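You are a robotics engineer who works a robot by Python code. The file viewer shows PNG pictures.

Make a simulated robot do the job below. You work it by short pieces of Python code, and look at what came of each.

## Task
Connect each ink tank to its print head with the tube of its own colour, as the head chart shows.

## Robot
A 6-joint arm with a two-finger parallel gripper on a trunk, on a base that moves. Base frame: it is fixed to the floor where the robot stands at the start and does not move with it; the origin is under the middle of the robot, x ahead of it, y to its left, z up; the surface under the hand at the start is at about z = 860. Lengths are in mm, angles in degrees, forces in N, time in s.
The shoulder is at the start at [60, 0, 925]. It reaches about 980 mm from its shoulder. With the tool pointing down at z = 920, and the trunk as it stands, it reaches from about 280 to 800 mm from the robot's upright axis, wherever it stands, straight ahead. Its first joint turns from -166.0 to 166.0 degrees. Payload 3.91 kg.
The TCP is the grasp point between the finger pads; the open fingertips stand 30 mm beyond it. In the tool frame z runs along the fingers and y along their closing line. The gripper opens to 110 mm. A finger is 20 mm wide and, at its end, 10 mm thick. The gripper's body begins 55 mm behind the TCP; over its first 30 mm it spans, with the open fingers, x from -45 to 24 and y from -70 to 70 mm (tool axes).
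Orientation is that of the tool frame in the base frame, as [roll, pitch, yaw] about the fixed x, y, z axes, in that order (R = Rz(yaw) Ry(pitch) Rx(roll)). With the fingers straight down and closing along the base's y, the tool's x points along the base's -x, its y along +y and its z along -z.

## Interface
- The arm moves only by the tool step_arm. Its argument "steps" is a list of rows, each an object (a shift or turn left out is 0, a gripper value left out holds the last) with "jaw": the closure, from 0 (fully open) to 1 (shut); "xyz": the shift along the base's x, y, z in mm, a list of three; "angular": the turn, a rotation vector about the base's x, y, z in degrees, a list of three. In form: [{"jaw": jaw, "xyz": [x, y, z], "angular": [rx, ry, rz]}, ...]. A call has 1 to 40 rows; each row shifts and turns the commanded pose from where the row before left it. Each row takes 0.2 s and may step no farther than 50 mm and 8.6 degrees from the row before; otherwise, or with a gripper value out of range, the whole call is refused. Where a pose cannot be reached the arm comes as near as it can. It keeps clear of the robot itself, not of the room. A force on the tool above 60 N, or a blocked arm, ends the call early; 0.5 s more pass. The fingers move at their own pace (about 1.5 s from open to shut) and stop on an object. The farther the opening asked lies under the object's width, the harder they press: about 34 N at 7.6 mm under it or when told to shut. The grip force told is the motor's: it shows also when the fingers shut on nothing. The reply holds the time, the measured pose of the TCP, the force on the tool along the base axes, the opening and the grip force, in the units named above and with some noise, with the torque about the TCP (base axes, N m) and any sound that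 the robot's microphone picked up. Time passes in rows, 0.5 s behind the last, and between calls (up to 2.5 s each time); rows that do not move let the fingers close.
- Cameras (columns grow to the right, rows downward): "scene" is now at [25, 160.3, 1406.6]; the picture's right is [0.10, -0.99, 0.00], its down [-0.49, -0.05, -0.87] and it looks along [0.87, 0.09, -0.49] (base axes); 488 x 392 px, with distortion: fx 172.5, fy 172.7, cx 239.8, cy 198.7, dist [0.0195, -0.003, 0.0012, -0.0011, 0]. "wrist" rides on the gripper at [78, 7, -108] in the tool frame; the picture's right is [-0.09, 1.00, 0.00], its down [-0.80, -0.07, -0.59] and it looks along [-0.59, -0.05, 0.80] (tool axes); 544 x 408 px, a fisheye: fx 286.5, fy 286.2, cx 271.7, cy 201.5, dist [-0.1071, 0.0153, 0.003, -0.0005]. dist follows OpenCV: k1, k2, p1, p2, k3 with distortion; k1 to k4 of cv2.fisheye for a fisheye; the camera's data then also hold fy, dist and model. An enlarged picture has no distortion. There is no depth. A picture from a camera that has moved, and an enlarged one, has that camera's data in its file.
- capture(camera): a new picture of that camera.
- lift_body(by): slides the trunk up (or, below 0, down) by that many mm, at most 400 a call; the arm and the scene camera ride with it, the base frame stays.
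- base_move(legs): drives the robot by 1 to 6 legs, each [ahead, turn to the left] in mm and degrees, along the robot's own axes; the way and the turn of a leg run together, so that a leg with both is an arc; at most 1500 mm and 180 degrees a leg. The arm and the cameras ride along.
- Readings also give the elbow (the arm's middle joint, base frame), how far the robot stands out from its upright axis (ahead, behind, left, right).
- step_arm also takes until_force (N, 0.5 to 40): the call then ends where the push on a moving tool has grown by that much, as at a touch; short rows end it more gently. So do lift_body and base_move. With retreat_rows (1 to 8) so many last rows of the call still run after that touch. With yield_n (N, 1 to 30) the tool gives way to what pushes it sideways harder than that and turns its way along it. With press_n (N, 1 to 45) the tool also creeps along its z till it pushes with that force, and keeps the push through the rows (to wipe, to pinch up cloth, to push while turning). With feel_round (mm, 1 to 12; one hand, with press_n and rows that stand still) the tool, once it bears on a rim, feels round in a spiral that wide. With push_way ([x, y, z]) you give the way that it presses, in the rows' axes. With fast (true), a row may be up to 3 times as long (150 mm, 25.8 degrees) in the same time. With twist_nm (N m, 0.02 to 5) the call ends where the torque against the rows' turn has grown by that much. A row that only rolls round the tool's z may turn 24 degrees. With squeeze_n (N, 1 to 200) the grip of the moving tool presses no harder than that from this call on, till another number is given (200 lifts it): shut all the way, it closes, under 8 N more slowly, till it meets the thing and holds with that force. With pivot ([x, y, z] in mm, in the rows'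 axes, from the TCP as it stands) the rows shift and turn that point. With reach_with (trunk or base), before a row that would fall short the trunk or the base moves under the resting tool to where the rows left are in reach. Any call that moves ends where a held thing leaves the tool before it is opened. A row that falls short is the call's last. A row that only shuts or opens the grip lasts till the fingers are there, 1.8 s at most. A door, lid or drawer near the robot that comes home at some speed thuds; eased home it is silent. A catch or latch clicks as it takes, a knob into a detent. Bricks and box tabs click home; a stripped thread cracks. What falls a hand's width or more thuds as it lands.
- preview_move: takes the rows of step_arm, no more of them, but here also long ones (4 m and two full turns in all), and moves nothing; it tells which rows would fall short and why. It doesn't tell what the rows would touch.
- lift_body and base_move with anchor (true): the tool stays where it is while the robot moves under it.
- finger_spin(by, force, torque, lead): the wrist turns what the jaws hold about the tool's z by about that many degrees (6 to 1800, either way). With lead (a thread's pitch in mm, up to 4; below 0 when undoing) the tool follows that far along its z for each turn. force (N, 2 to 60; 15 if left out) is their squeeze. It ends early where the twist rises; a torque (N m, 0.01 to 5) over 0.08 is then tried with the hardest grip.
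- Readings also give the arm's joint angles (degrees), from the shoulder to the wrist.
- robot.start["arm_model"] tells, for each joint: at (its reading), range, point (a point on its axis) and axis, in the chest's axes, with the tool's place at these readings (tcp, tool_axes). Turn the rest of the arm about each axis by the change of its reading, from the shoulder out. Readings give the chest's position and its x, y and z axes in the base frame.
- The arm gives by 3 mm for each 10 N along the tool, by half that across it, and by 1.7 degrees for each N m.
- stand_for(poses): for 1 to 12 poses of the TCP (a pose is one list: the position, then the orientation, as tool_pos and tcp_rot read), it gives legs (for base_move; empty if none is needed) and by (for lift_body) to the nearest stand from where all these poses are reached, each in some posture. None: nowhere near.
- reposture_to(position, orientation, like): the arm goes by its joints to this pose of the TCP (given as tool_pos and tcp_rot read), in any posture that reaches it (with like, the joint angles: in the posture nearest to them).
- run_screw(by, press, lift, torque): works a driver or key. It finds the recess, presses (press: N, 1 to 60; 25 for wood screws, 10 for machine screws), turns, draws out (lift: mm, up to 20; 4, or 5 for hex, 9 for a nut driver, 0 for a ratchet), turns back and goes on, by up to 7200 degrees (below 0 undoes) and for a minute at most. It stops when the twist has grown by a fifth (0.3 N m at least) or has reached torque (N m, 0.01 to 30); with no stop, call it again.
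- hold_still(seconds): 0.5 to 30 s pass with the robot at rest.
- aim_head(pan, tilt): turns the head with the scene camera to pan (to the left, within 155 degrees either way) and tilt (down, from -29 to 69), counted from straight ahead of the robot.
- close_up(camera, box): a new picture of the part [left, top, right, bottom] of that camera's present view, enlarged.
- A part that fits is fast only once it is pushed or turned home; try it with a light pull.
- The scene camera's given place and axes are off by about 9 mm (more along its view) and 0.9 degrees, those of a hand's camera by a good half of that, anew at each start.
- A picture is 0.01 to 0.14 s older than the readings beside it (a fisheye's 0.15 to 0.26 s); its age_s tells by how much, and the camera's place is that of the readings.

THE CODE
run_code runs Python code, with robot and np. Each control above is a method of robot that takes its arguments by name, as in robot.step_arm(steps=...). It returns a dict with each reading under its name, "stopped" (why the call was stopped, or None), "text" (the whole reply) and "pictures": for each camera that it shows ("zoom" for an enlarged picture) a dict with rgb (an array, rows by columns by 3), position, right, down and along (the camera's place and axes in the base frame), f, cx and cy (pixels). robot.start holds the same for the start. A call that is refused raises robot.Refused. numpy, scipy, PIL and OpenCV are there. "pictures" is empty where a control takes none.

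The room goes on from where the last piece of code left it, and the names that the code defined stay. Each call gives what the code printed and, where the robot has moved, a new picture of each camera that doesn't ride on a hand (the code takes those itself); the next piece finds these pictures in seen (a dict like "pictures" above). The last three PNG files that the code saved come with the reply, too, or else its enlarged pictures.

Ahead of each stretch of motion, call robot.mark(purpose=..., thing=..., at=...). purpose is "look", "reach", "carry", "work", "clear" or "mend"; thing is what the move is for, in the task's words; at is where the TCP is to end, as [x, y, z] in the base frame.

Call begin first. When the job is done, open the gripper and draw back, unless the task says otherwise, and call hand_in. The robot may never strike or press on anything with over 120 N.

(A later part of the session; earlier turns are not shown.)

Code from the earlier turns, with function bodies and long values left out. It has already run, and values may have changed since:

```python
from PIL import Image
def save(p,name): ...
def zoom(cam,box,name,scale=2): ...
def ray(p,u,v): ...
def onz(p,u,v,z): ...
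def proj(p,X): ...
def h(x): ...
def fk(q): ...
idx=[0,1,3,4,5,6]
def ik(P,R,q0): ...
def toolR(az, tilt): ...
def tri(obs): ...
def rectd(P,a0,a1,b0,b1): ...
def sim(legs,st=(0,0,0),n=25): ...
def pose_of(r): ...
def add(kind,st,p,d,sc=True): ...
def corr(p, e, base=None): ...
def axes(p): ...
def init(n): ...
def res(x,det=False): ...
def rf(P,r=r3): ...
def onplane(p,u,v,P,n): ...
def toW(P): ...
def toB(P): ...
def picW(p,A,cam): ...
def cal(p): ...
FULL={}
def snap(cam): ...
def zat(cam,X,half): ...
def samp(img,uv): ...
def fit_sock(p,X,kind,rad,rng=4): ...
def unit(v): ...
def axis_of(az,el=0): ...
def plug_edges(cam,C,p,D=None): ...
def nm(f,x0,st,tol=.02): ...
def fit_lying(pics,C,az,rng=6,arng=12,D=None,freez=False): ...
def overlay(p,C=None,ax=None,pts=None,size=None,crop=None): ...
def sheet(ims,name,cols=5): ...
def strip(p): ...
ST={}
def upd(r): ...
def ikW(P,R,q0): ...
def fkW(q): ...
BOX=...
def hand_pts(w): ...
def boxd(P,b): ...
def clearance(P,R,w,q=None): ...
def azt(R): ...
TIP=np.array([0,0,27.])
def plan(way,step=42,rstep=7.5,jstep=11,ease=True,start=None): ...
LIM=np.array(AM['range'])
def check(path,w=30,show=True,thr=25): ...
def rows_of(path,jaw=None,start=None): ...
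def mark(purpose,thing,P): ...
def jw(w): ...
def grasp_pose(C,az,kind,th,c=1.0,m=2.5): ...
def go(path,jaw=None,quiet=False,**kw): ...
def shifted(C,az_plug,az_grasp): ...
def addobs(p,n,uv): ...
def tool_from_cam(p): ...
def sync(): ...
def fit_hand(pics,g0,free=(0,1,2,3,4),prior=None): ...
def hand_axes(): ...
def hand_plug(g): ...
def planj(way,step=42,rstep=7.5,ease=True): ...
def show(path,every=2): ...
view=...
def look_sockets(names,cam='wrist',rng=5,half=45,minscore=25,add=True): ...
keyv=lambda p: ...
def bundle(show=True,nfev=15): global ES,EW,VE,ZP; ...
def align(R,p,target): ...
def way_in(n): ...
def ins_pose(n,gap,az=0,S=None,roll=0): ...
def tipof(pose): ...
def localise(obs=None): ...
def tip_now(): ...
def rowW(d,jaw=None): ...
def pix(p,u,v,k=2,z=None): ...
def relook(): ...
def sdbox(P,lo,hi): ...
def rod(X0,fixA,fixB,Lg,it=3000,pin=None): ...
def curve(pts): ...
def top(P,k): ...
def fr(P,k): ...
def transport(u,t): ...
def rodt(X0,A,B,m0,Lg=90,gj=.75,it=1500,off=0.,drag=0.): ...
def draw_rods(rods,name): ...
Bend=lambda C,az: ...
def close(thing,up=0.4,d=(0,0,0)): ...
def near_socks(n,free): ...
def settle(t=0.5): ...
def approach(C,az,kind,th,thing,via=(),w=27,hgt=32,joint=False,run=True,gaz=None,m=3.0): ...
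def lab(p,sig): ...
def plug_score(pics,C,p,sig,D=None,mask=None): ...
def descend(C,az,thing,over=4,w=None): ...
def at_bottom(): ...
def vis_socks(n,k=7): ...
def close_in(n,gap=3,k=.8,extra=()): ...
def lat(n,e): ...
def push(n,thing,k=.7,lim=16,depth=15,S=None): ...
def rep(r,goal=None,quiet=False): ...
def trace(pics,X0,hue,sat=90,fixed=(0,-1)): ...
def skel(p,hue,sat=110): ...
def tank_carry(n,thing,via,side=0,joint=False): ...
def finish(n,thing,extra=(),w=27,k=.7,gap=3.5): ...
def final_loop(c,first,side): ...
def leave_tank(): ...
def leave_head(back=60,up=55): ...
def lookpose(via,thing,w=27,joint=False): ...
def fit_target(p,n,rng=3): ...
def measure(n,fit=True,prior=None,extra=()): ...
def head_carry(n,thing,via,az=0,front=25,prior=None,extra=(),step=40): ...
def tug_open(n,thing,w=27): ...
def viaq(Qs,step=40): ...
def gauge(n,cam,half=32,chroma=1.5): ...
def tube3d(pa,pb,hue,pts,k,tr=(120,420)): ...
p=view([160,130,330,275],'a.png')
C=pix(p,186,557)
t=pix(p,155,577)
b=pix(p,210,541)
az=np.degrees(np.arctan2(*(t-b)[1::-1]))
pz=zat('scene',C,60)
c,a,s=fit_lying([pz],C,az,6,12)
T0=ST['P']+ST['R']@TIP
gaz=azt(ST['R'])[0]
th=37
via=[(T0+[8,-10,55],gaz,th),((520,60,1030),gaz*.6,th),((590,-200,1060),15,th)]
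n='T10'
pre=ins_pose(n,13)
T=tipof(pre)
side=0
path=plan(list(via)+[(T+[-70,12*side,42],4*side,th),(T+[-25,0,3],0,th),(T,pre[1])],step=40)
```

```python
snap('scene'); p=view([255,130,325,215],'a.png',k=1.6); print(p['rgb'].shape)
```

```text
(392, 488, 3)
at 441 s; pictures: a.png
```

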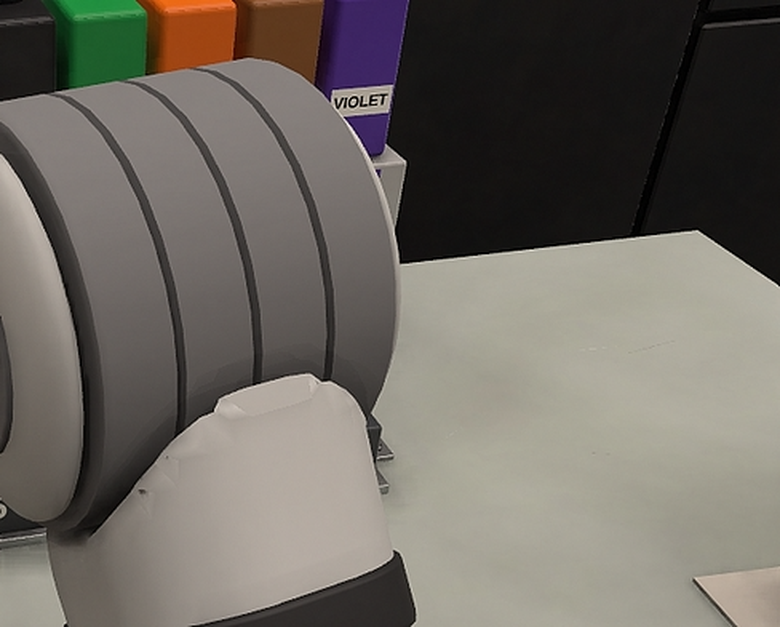

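```python
e=tank_carry('T10','violet tube',via,side=0)
```

```text
rows 24 ok ikerr 0.0 qend [ 24.  41.  58.  20.  48. -34.] min [ -13.    1.   58.   20.   46. -124.] max [ 30.  41. 110.  40.  77. -34.]
  near: {'finger/table': 16.5}
t 446.6 P [ 783.6 -284.1 1012. ] az/tilt [ 0.1 37.1] F [-0.2  0.8 -0.5] w 13.5 gf 34 err [-1.9 -0.4 -0.9]

target [0.  0.1 0. ] 97
g [ 1.41  0.64  0.09  0.62 -0.58] 3.52
localised by [-0.01 -0.08 -0.03] [ 0.   -0.01 -0.  ]
tip - socket [-13.33  -1.14  -0.74]
at 447 s; pictures: scene, a.png, b.png
```

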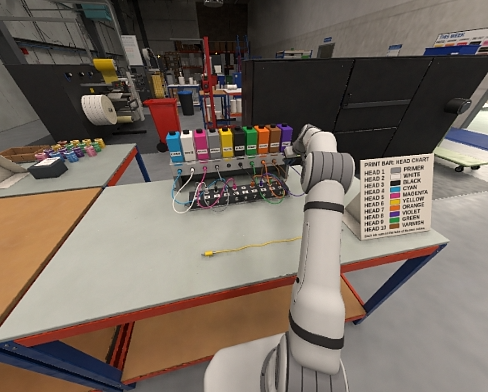

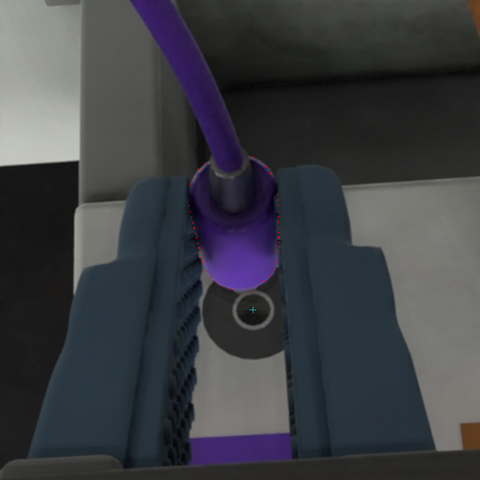

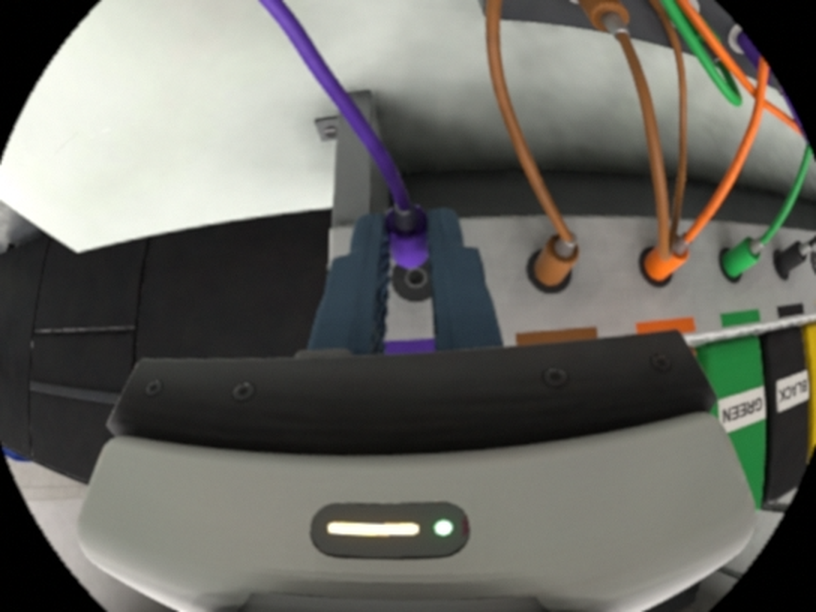

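```python
print(finish('T10','violet tube',w=27,k=.7))
snap('scene'); view([160,130,330,275],'b.png')
```

```text
target [ 0.  -0.2  0.7] 100
localised by [-0.2   0.22 -0.55] [0.05 0.02 0.  ]
tip - socket [-3.64  0.61 -0.48]
t 451.1 P [ 810.4 -283.9 1013.2] az/tilt [ 0.5 36.2] F [-3.7  0.8  0.8] w 13.5 gf 34 err [-9.5 -0.5  0.7] STOPPED: stopped in row 11: the force on the tool changed by as much as was asked; the commanded po {'heard': 'snap'}
F [-3.7  0.8  0.8] heard snap stopped in row 11: t
tip - socket [12.71 -0.05  2.05]
pull 3.9 N heard None depth 12.7 -> 12.3
True
at 453 s; pictures: scene, a.png, c.png, b.png
```

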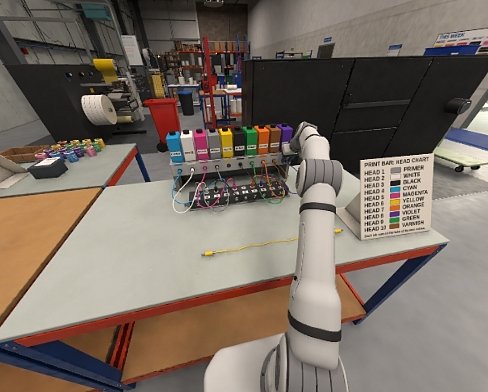

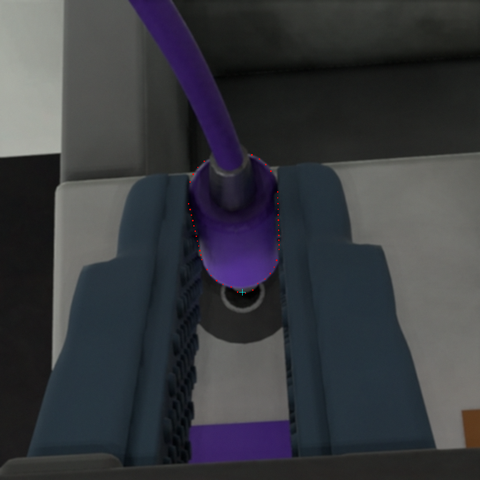

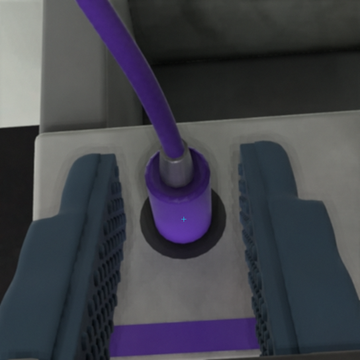

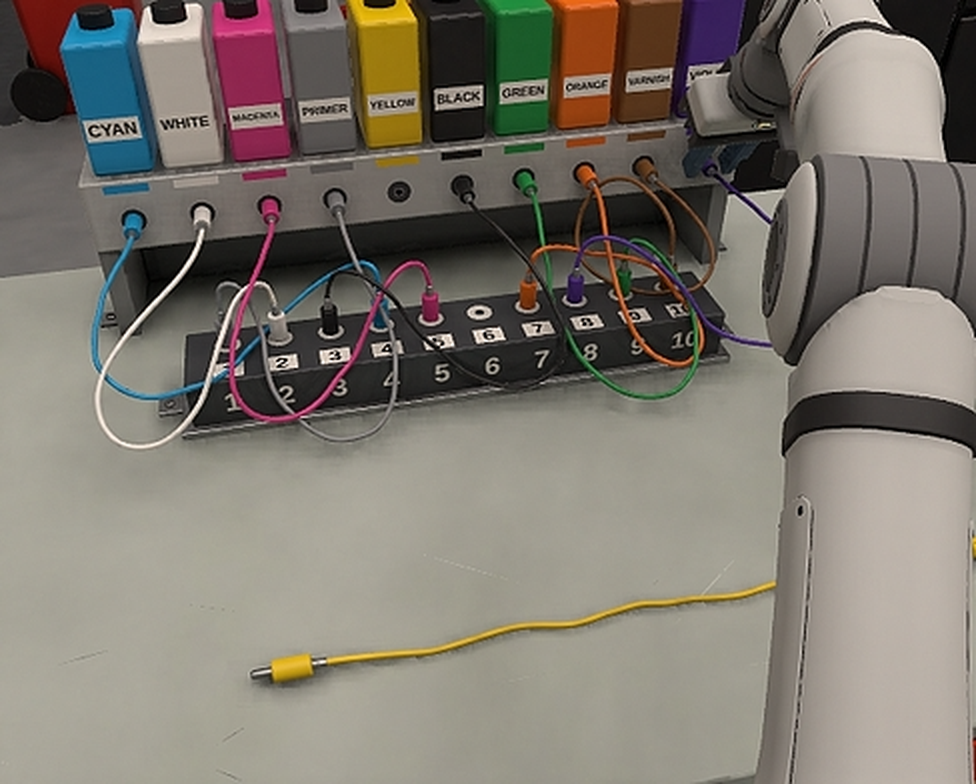

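```python
C=np.array([413,-340,867.75]); pz=zat('scene',C,60); c,a,s=fit_lying([pz],C,-90,6,12); print(c,a,s); overlay(pz,c,axis_of(a),size=500).save('a.png')
approach(c,a,'up',42,'yellow tube',via=leave_tank()+[((540,-290,1050),50,-12)],w=25,m=5.5,run=False)
```

```text
[ 409.72 -337.93  867.75] -90.41763079987457 4.703231881953712
rows 21 ok ikerr 0.0 qend [ 26.  10. 125. -63.  42. -69.] min [ 24.  10.  50. -63.  42. -83.] max [ 28.  45. 125.  18.  90. -30.]
  near: {'finger/rack': 18.2}
  at grasp {'finger/table': 1.0}
at 453 s; pictures: a.png
```

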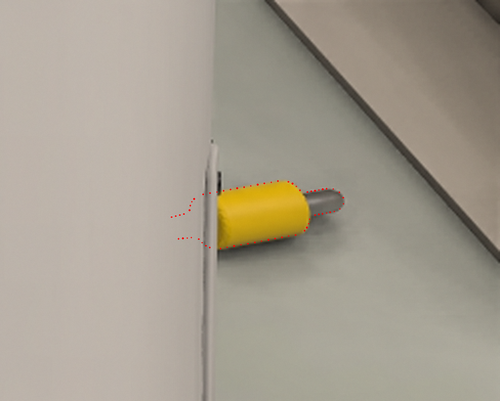

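```python
print(BOX)
c=c+[1.5,0,0]
via=leave_tank()+[((540,-280,1050),50,-12)]
G=grasp_pose(c,a,'up',42,m=5.5); path=plan(via+[(G[0]+[0,0,32],G[1],G[2]),G]); ok,m=check(path,25,thr=70)
if any('chart' in k for k in BOX) and min(v for k,v in m.items() if 'chart' in k)>20:
    pw=approach(c,a,'up',42,'yellow tube',via=via,w=25,m=5.5)
    snap('scene'); view([160,130,400,290],'b.png')
```

```text
{'table': ([285, -720, 700], [1020, 760, 860.4]), 'bar': ([680, -250, 860.4], [759, 242, 915]), 'rack': ([844, -325, 961], [970, 315, 1155]), 'legR': ([850, -332, 857.3], [975, -305, 960]), 'legL': ([850, 295, 857.3], [975, 322, 960]), 'chart': ([355, -720, 857.3], [555, -402, 1122]), 'flange': ([673, -262, 860.4], [766, 254, 865])}
rows 22 ok ikerr 0.0 qend [ 26.  14. 127. -68.  40. -62.] min [ 23.   9.  50. -68.  40. -84.] max [ 28.  45. 127.  18.  90. -30.]
  near: {'finger/table': 1.0, 'finger/rack': 18.2, 'finger/legR': 51.5, 'finger/chart': 56.6, 'body/table': 40.7, 'body/rack': 40.1}
rows 21 ok ikerr 0.0 qend [ 26.  10. 125. -63.  42. -69.] min [ 23.  10.  50. -63.  42. -83.] max [ 28.  45. 125.  18.  90. -30.]
  near: {'finger/rack': 18.2}
  at grasp {'finger/table': 1.0}
t 457.4 P [ 409.8 -316.8  925.6] az/tilt [ 89.6 -41.8] F [-0.3  0.6 -0.6] w 25.5 gf 0 err [-1.6  0.9  3.2]
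plug [ 411.14 -340.57  867.75] -90.7 moved [-0.08 -2.64  0.  ] score 4.78
at 458 s; pictures: scene, a.png, b.png
```

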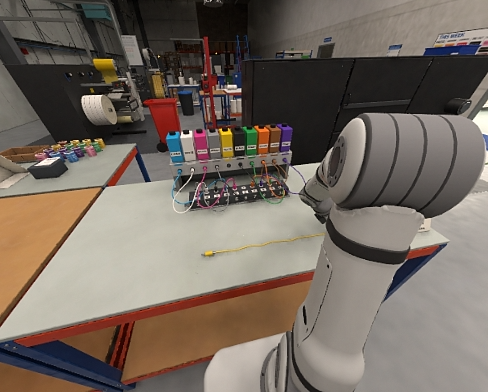

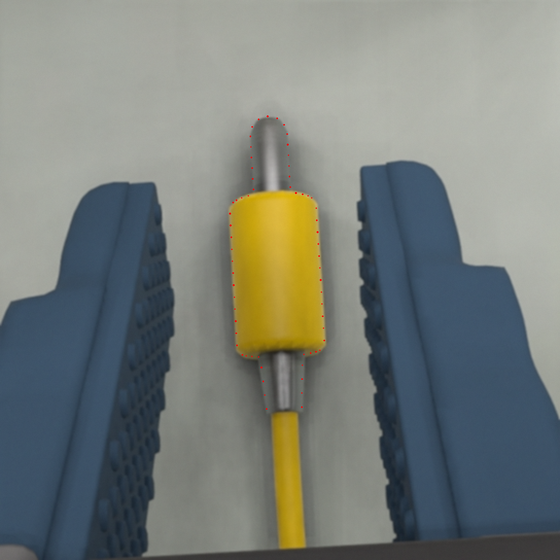

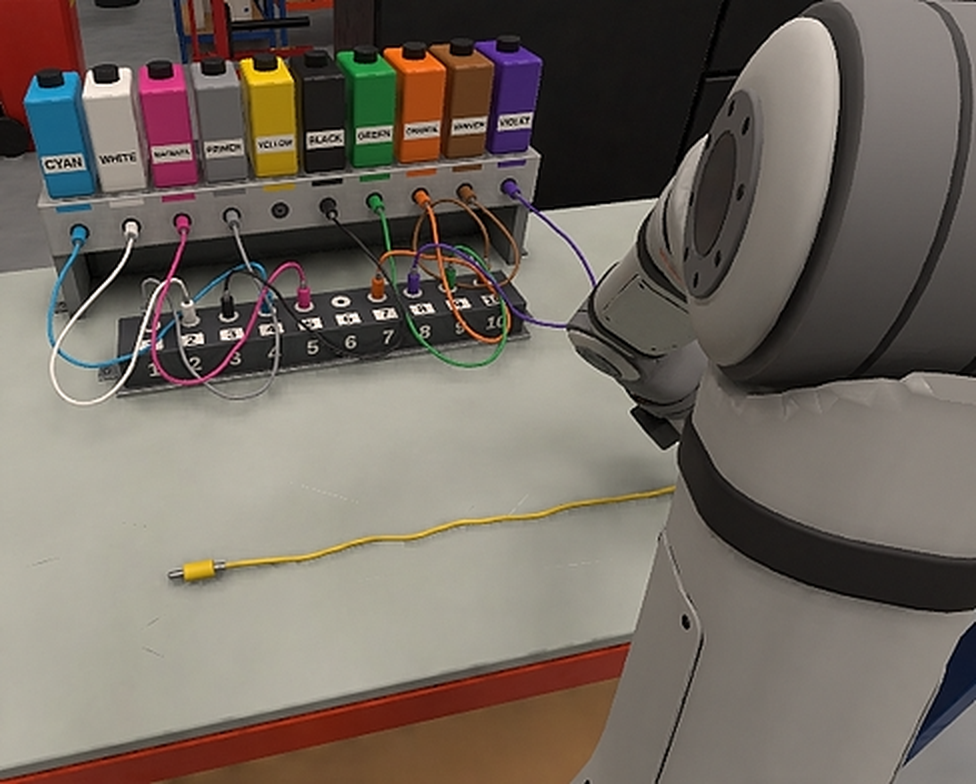

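```python
descend(ST['C'],ST['az'],'yellow tube',w=None); print(at_bottom()); close('yellow tube',up=0.2)
T0=ST['P']+ST['R']@TIP; print(T0)
via=[(T0+[6,3,50],89,-41),((510,-265,1005),),((595,-110,1035),)]
n='H6'
for az in (12,0,-12):
    pre=ins_pose(n,14,az=az); T=tipof(pre); tl=90-ST['th']
    path=planj(list(via)+[(T+[0,0,45]-30*axis_of(az),az,tl-2),(T,pre[1])],step=40); print(az); ok,m=check(path,14); show(path,3)
    ok,m=check(path+[ins_pose(n,x,az=az) for x in (5,-5,-15)],14)
```

```text
['a touch in row 3; it went on from row 10'] [ 0.1 -0.1 -0.4]
lowest corner 861.8 pos err [ 0.37 -0.85  1.42]
plug in hand: along 2.3 up 0.7 y 0.9 az -90.5 score 4.79
[2.28 0.33 0.   0.   0.  ]
t 461.5 P [ 410.2 -321.8  891.8] az/tilt [ 89.5 -42.2] F [-0.4  0.6  0.7] w 13.1 gf 34
[ 412.43 -338.11  872.04]
12
rows 21 ok ikerr 0.0 qend [  6.  20. 103.  56.  17. -67.] min [  6.   1. 103. -66.  17. -74.] max [ 26.  20. 126.  56.  44. -52.]
  near: {'finger/table': 16.3}
[ 428. -329.  935.] z [ 0.02 -0.64 -0.77] plug [-0.06 -1.   -0.05]
[ 478. -298.  984.] z [ 0.21 -0.54 -0.82] plug [-0.15 -0.96 -0.22]
[ 524. -243. 1008.] z [ 0.38 -0.38 -0.84] plug [-0.16 -0.87 -0.47]
[ 569. -161. 1020.] z [ 0.54 -0.18 -0.82] plug [-0.11 -0.67 -0.74]
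[ 614.  -88. 1041.] z [ 0.66 -0.   -0.75] plug [-0.04 -0.39 -0.92]
[ 693.  -38. 1011.] z [ 0.7   0.14 -0.7 ] plug [-0.03 -0.05 -1.  ]
[730. -28. 958.] z [ 0.73  0.15 -0.67] plug [ 0.  0. -1.]
rows 24 ok ikerr 0.0 qend [  6.  22. 105.  68.  15. -80.] min [  6.   1. 103. -66.  15. -80.] max [ 26.  22. 126.  68.  44. -52.]
  near: {'finger/table': 16.3, 'finger/bar': 4.4}
0
rows 22 ok ikerr 0.0 qend [  2.  19. 105.  16.   8. -18.] min [  2.   0. 105. -66.   8. -74.] max [ 26.  19. 126.  16.  44. -11.]
  near: {'finger/table': 14.9}
[ 412. -340.  885.] z [-0.02 -0.67 -0.74] plug [ 0.   -1.    0.01]
[ 442. -321.  952.] z [ 0.08 -0.62 -0.78] plug [-0.09 -0.99 -0.07]
[ 489. -287.  993.] z [ 0.26 -0.56 -0.79] plug [-0.18 -0.96 -0.23]
[ 533. -231. 1011.] z [ 0.43 -0.44 -0.79] plug [-0.2  -0.86 -0.47]
[ 574. -153. 1024.] z [ 0.57 -0.28 -0.77] plug [-0.14 -0.67 -0.72]
[ 613.  -88. 1040.] z [ 0.67 -0.14 -0.73] plug [-0.07 -0.41 -0.91]
[ 681.  -36. 1021.] z [ 0.72 -0.02 -0.7 ] plug [-0.04 -0.08 -1.  ]
[730. -27. 958.] z [ 0.74 -0.   -0.67] plug [ 0. -0. -1.]
rows 25 ok ikerr 0.0 qend [  2.  22. 107.  31.   5. -33.] min [  2.   0. 105. -66.   5. -74.] max [ 26.  22. 126.  31.  44. -11.]
  near: {'finger/table': 14.9, 'finger/bar': 4.4}
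-12
rows 23 ok ikerr 0.0 qend [ -2.  20. 104. -48.  13.  56.] min [ -3.   0. 104. -65.  13. -74.] max [ 26.  20. 126. -31.  44.  56.]
  near: {'finger/table': 14.6}
[ 415. -337.  912.] z [-0.02 -0.66 -0.75] plug [-0.01 -1.   -0.01]
[ 460. -311.  970.] z [ 0.15 -0.64 -0.75] plug [-0.14 -0.99 -0.07]
[ 504. -272. 1002.] z [ 0.31 -0.6  -0.73] plug [-0.24 -0.94 -0.24]
[ 548. -208. 1017.] z [ 0.46 -0.51 -0.73] plug [-0.24 -0.84 -0.49]
[ 585. -131. 1030.] z [ 0.59 -0.38 -0.71] plug [-0.18 -0.64 -0.75]
[ 629.  -72. 1040.] z [ 0.68 -0.26 -0.69] plug [-0.1  -0.36 -0.93]
[ 697.  -23. 1009.] z [ 0.71 -0.16 -0.69] plug [-0.04 -0.02 -1.  ]
[730. -27. 958.] z [ 0.73 -0.15 -0.67] plug [ 0.  0. -1.]
rows 26 ok ikerr 0.0 qend [ -2.  22. 106. -64.  11.  72.] min [ -3.   0. 104. -65.  11. -74.] max [ 26.  22. 126. -31.  44.  72.]
  near: {'finger/table': 14.6, 'finger/bar': 4.4}
at 462 s; pictures: scene, a.png
```

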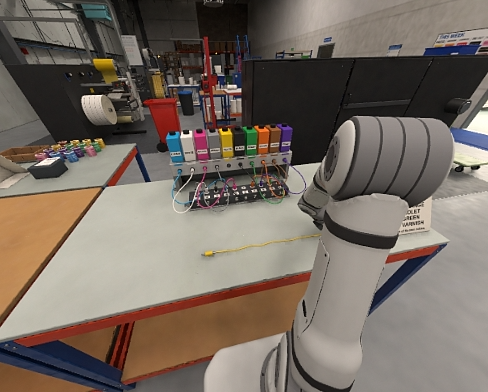

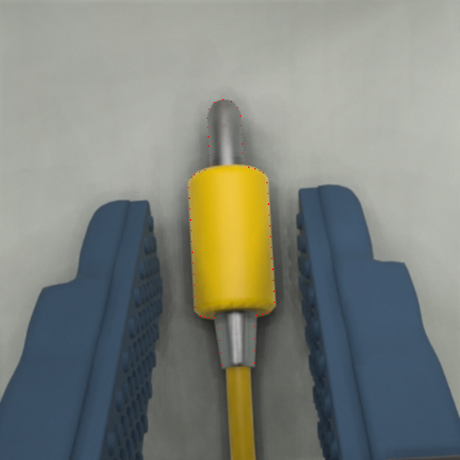

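```python
e=head_carry('H6','yellow tube',via,az=12,front=30,extra=['H6'])
```

```text
rows 21 ok ikerr 0.0 qend [  6.  20. 103.  56.  17. -67.] min [  6.   1. 103. -66.  17. -74.] max [ 26.  20. 126.  56.  44. -52.]
  near: {'finger/table': 16.3}
[ 412. -340.  886.] z [-0.02 -0.68 -0.74] plug [ 0.   -1.    0.01]
[ 461. -310.  969.] z [ 0.14 -0.57 -0.81] plug [-0.13 -0.98 -0.15]
[ 524. -243. 1008.] z [ 0.38 -0.38 -0.84] plug [-0.16 -0.87 -0.47]
[ 582. -134. 1027.] z [ 0.58 -0.12 -0.8 ] plug [-0.08 -0.58 -0.81]
[ 669.  -52. 1029.] z [ 0.69  0.1  -0.71] plug [-0.02 -0.16 -0.99]
[730. -28. 958.] z [ 0.73  0.15 -0.67] plug [ 0.  0. -1.]
t 466.3 P [707.2 -32.4 976.1] az/tilt [11.8 48.3] F [ 0.5 -0.6  0.5] w 13.1 gf 34 err [-2.8 -0.3  0.2]
H6 [1.9 0.3 0. ] 54 11.62  | 
g [ 1.32  0.4   0.25 -0.25 -0.58] 3.82
localised by [-0.32 -0.08 -0.77] [ 0.07 -0.01 -0.  ]
tip - socket [-2.18  0.56 15.1 ]
at 467 s; pictures: scene, a.png, b.png
```

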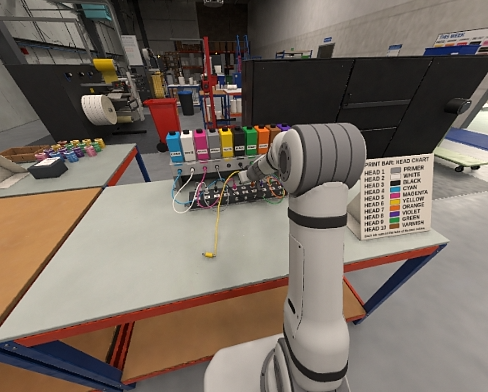

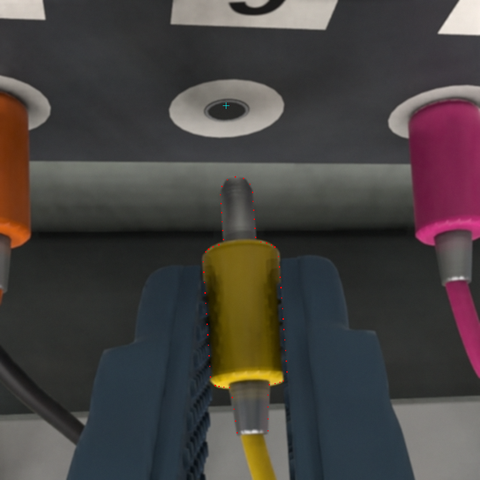

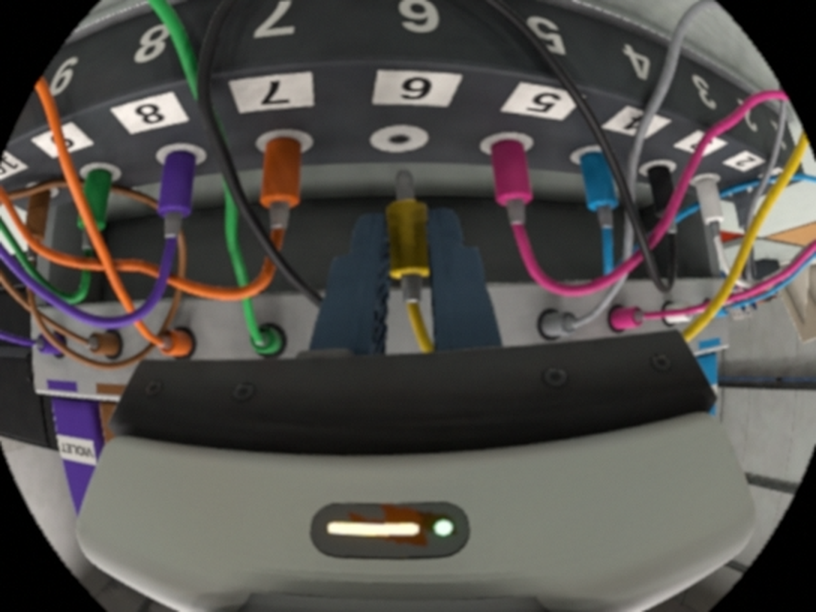

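```python
print(finish('H6','yellow tube',extra=['H6'],w=25,k=.7))
snap('scene'); p=view([160,130,330,275],'b.png')
```

```text
H6 [3.2 0.3 0. ] 44 11.66  | 
localised by [-0.44  0.19 -1.13] [0.09 0.01 0.01]
tip - socket [-0.54 -0.31  1.83]
t 470.8 P [710.1 -33.5 946.6] az/tilt [12.4 48.8] F [ 0.6  3.4 13.4] w 13.1 gf 34 err [ 0.1 -1.   9.1] {'heard': 'snap'}
F [ 0.6  3.4 13.4] heard snap 
tip - socket [  0.04  -0.16 -14.54]
pull 3.7 N heard None depth 14.5 -> 15.5
True
at 473 s; pictures: scene, a.png, c.png, b.png
```

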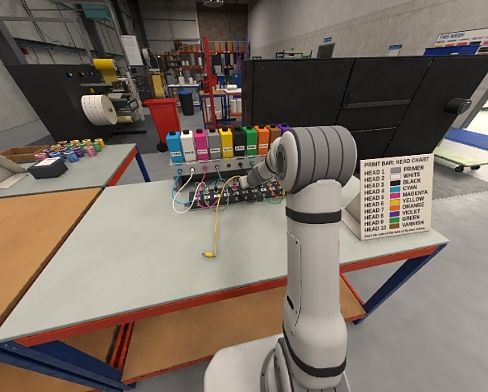

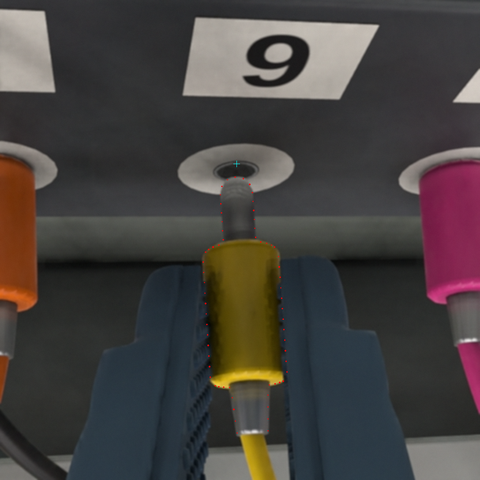

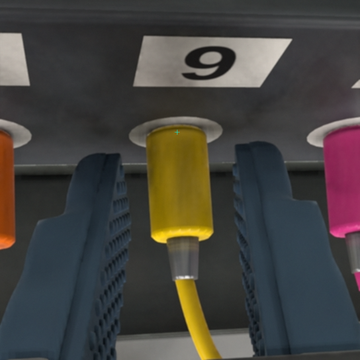

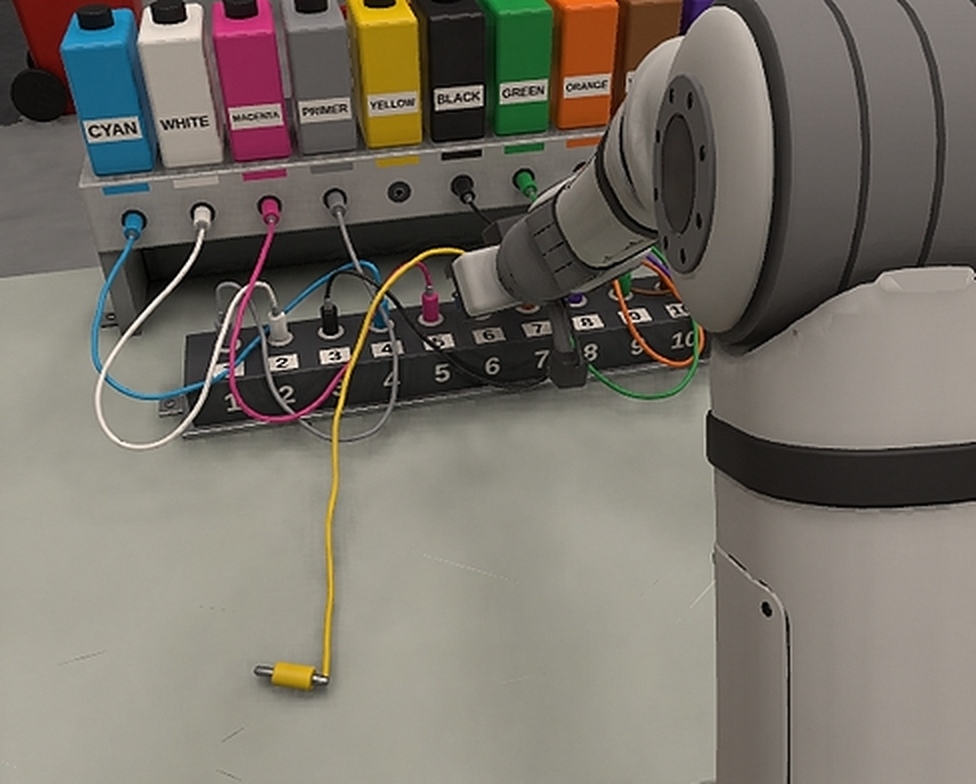

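```python
C=pix(p,293,677); t=pix(p,255,671); b=pix(p,328,681); az=np.degrees(np.arctan2(*(t-b)[1::-1])); print(C,az)
pz=zat('scene',C,55); c,a,s=fit_lying([pz],C,az,6,12); print(c,a,s); overlay(pz,c,axis_of(a),size=700).save('a.png')
approach(c,a,'down',37,'yellow tube',via=leave_head(65,55)+[((520,60,1030),45,40)],w=27,m=3.5,run=False)
```

```text
[408.03 172.91 867.75] 68.63952974019072
[408.77 171.87 867.75] 67.609977931017 5.3341553328383675
rows 14 ok ikerr 0.0 qend [  -9.   -3.  139.   57.   38. -104.] min [  -9.   -8.  107.   42.   16. -104.] max [  9.  20. 139.  65.  49. -58.]
  near: {'finger/bar': 14.1}
  at grasp {'finger/table': 1.0}
at 473 s; pictures: a.png
```

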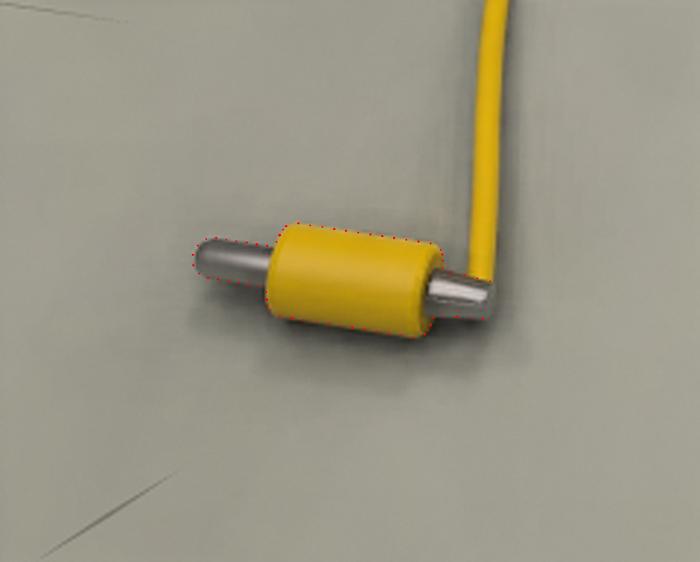

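```python
c=c+[1.5,0.5,0]; gaz=a+6
via=leave_head(65,55)+[((520,60,1025),48,41)]
G=grasp_pose(shifted(c,a,gaz),gaz,'down',37,m=3.5); path=plan(via+[(G[0]+[0,0,32],G[1],G[2]),G]); ok,m=check(path,27); print(LIM[idx])
r=robot.preview_move(steps=rows_of(path,None)); print(r['text'])
```

```text
rows 15 ok ikerr 0.0 qend [  -8.    2.  139.   61.   39. -116.] min [  -8.   -6.  107.   43.   16. -116.] max [ 10.  20. 139.  65.  51. -59.]
  near: {'finger/table': 1.0, 'finger/bar': 14.1}
[[-164.  164.]
 [ -84.  118.]
 [   2.  147.]
 [-164.  164.]
 [   3.  115.]
 [-172.  172.]]
every row is in reach
at 473 s; pictures: scene
```

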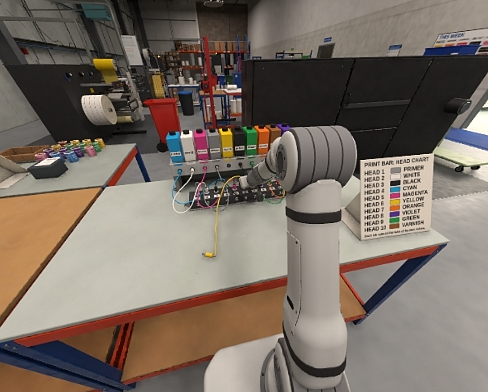

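```python
pw=approach(c,a,'down',37,'yellow tube',via=via,w=27,m=3.5,gaz=gaz)
Image.fromarray(FULL['wrist']['rgb']).resize((816,612),Image.LANCZOS).save('b.png')
```

```text
rows 14 ok ikerr 0.0 qend [  -8.   -1.  137.   55.   42. -108.] min [  -8.   -6.  107.   43.   16. -108.] max [ 10.  20. 137.  64.  51. -59.]
  near: {'finger/bar': 14.3}
  at grasp {'finger/table': 1.0}
t 475.8 P [407.1 156.9 921.2] az/tilt [73.4 37.3] F [-0.7 -0.3  0.3] w 27.1 gf 0 err [ 1.9  0.4 -2.2]
plug [409.72 170.35 867.75] 68.1 moved [-0.55 -2.02  0.  ] score 4.87
at 476 s; pictures: scene, a.png, b.png
```

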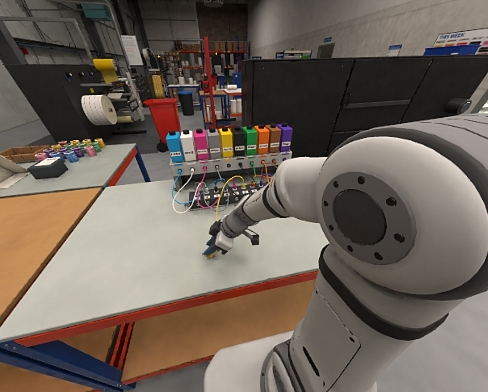

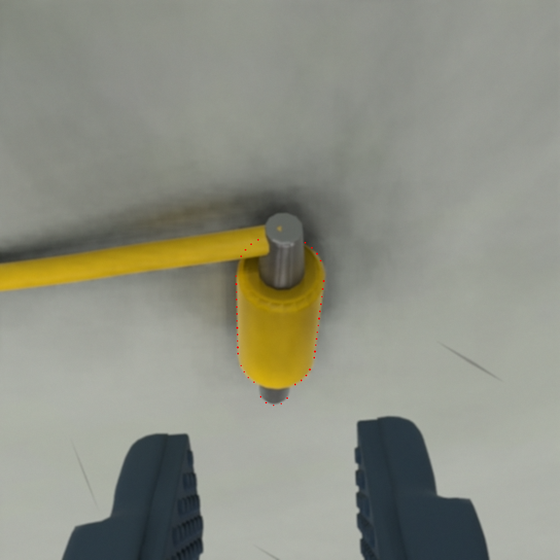

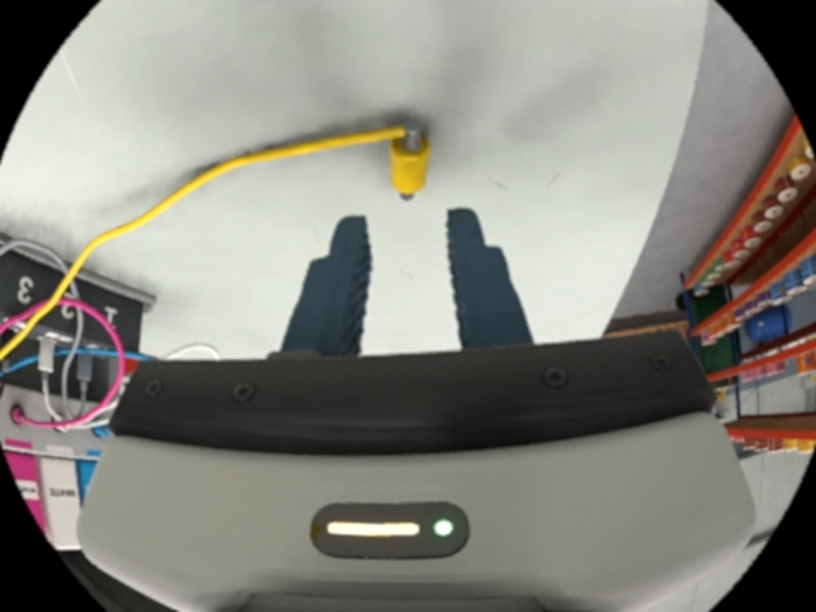

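```python
descend(ST['C'],ST['az'],'yellow tube',w=None); print(at_bottom()); close('yellow tube',up=0.2)
T0=ST['P']+ST['R']@TIP; print(T0)
settle(); snap('wrist'); Ct=ST['P']+ST['R']@[0,0,27]; overlay(zat('wrist',Ct,45),size=500).save('b.png')
```

```text
['a touch in row 7; it went on from row 10'] [-0.  -0.1  0.4]
lowest corner 860.9 pos err [-1.13 -0.43  0.55]
plug in hand: along 1.2 up 0.7 y -0.9 az 67.8 score 5.06
[1.22 0.33 0.   0.   0.  ]
t 480.5 P [402.7 154.5 890.7] az/tilt [73.9 36.7] F [-0.1 -0.2  0.1] w 13.5 gf 34
[407.79 170.33 869.45]
at 481 s; pictures: scene, a.png, b.png
```

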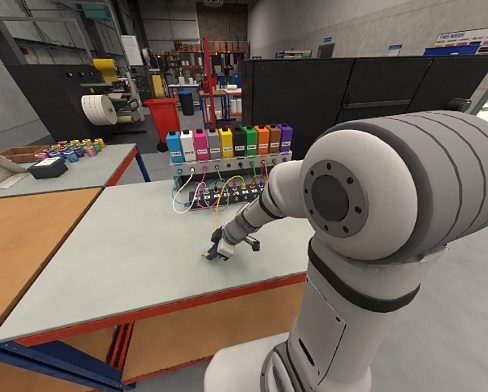

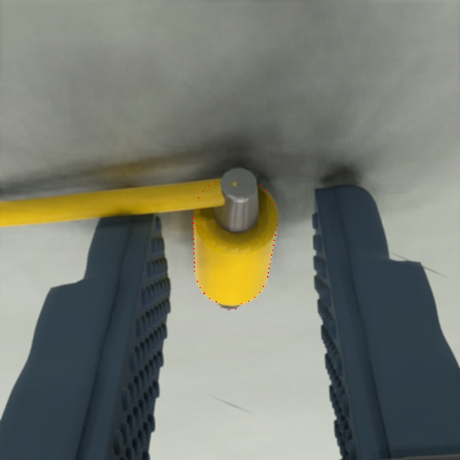

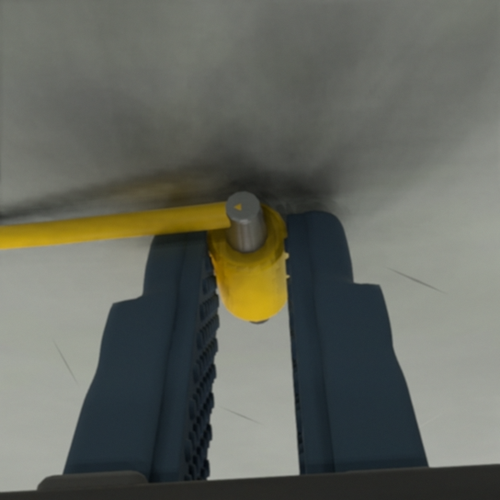

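```python
gaz=azt(ST['R'])[0]; th=37
via=[(T0+[12,2,55],gaz,th),((530,150,1015),56,th),((650,85,1055),22,th)]
e=tank_carry('T5','yellow tube',via,side=1)
```

```text
rows 16 ok ikerr 0.0 qend [-4. 31. 76. -3. 36.  4.] min [  -8.   -3.   76.   -3.   34. -112.] max [ -4.  31. 138.  58.  48.   4.]
  near: {'finger/table': 16.5}
t 484.8 P [ 783.4   23.8 1013.2] az/tilt [ 0.5 37.1] F [-0.5  0.4  0.2] w 13.5 gf 34 err [-2.5 -2.4  0.3]

target [ 0.  -0.7  1.1] 97
g [1.48 0.43 0.31 0.44 0.1 ] 4.31
localised by [-0.28  0.61 -0.85] [0.08 0.05 0.  ]
tip - socket [-14.81  -0.69   0.09]
at 485 s; pictures: scene, a.png, b.png
```

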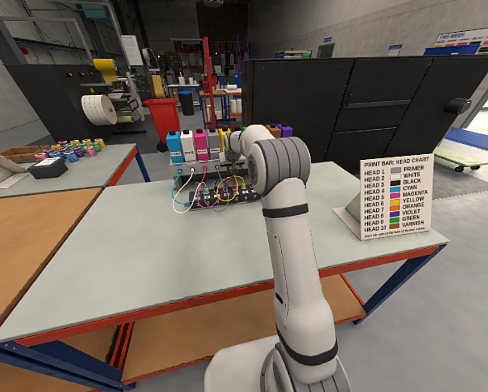

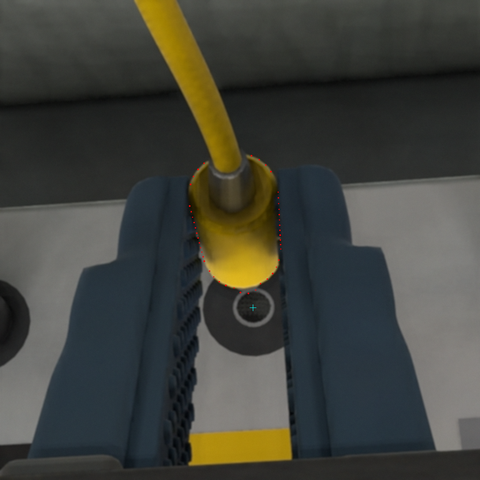

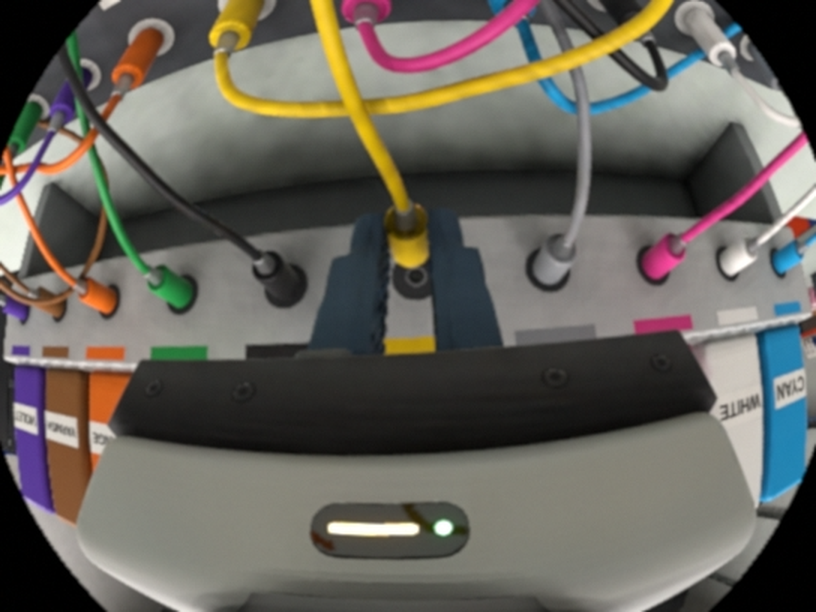

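```python
print(finish('T5','yellow tube',w=27,k=.7))
```

```text
target [ 0.  -0.3  0.6] 96
localised by [-0.18  0.26 -0.5 ] [0.05 0.02 0.  ]
tip - socket [-2.33 -0.74 -0.57]
t 489.3 P [ 812.3   26.1 1015.1] az/tilt [-0.4 36.2] F [-3.2  0.4  1.9] w 13.5 gf 33 err [-8.3 -0.   2.6] STOPPED: stopped in row 11: the force on the tool changed by as much as was asked; the commanded po {'heard': 'snap'}
F [-3.2  0.4  1.9] heard snap stopped in row 11: t
tip - socket [12.21 -1.69  1.35]
pull 3.8 N heard None depth 12.2 -> 12.2
True
at 491 s; pictures: scene, a.png, c.png
```

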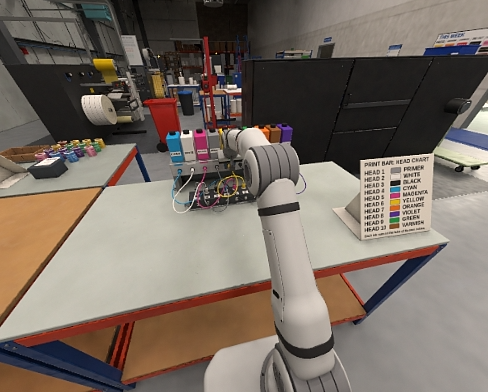

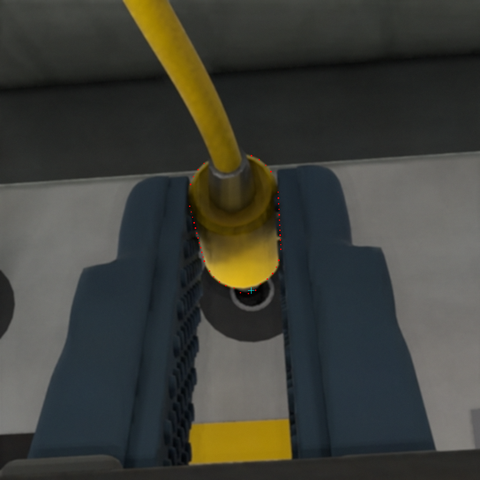

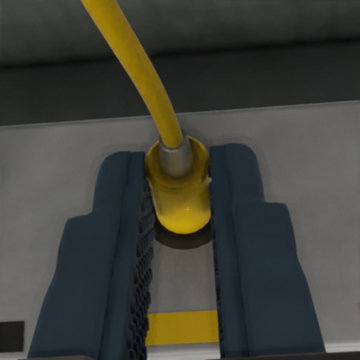

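```python
settle(); snap('wrist'); print('w',ST['w'])
ims=[]
for i in range(1,11):
    n='T%d'%i
    try:
        y,s,s2,im=gauge(n,'wrist',half=32,chroma=5 if i==4 else 1.5); print(n,np.round(y,1),round(s,1),round(s2,2)); ims.append(im.resize((300,300)))
    except Exception as ex: print(n,'fail',ex)
S=Image.new('RGB',(1500,600))
for k,im in enumerate(ims): S.paste(im,(300*(k%5),300*(k//5)))
S.save('a.png')
```

```text
w 27.4
T1 [ 0.4 -0.6  1. ] 30.7 3.79
T2 [ 0.4 -1.   2.2] 28.9 3.75
T3 [-0.  -0.4  1.6] 29.8 5.44
T4 [-0.3 -1.7  0.4] 29.5 2.9
T5 [-0.4  1.3 -0.2] 29.9 5.48
T6 [ 0.1  0.2 -1.2] 30.7 2.79
T7 [ 0.4  0.3 -2.6] 30.0 4.91
T8 [ 0.6 -0.3 -3.7] 30.0 5.35
T9 [ 0.5  0.4 -4.2] 26.7 3.59
T10 [0.1 2.6 1. ] 23.4 2.9
at 491 s; pictures: scene, a.png
```

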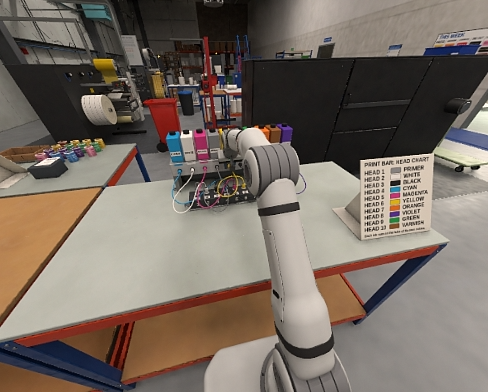

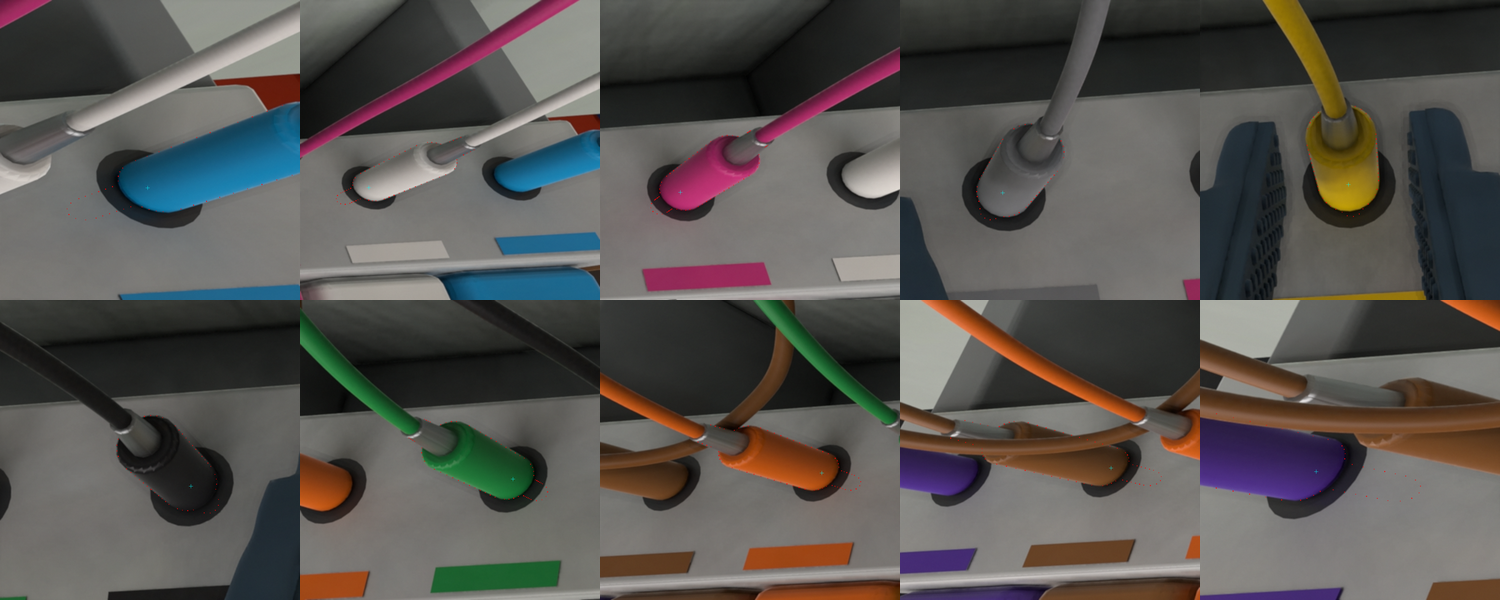

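```python
path=plan(leave_tank()+[((560,-120,1110),0,30)]); ok,m=check(path,45)
if ok and min(m.values())>2:
    mark('clear','yellow tube',path[-1][0]); go(path[:4],jaw=jw(27),quiet=True) if False else None
    rows=rows_of(path+[path[-1]],None)
    for i,rw in enumerate(rows): rw['jaw']=jw(27) if i<4 else jw(60)
    r=robot.step_arm(steps=rows); upd(r); rep(r,path[-1]); sync(); settle()
snap('scene'); snap('wrist'); view([160,115,330,235],'a.png',k=2.4)
Image.fromarray(FULL['wrist']['rgb']).rotate(180).resize((1088,816),Image.LANCZOS).save('b.png')
```

```text
rows 11 ok ikerr 0.0 qend [ 17.  -1.  99.  11.  54. -22.] min [ -3.  -1.  70.  -2.  41. -22.] max [17. 33. 99. 11. 54.  4.]
  near: {'finger/rack': 15.5}
t 494.0 P [ 546.7 -120.1 1133.9] az/tilt [-0.1 30.5] F [ 0.  -0.7 -0.5] w 59.5 gf 0 err [ 0.2 -0.1  0.5]
at 495 s; pictures: scene, a.png, b.png
```

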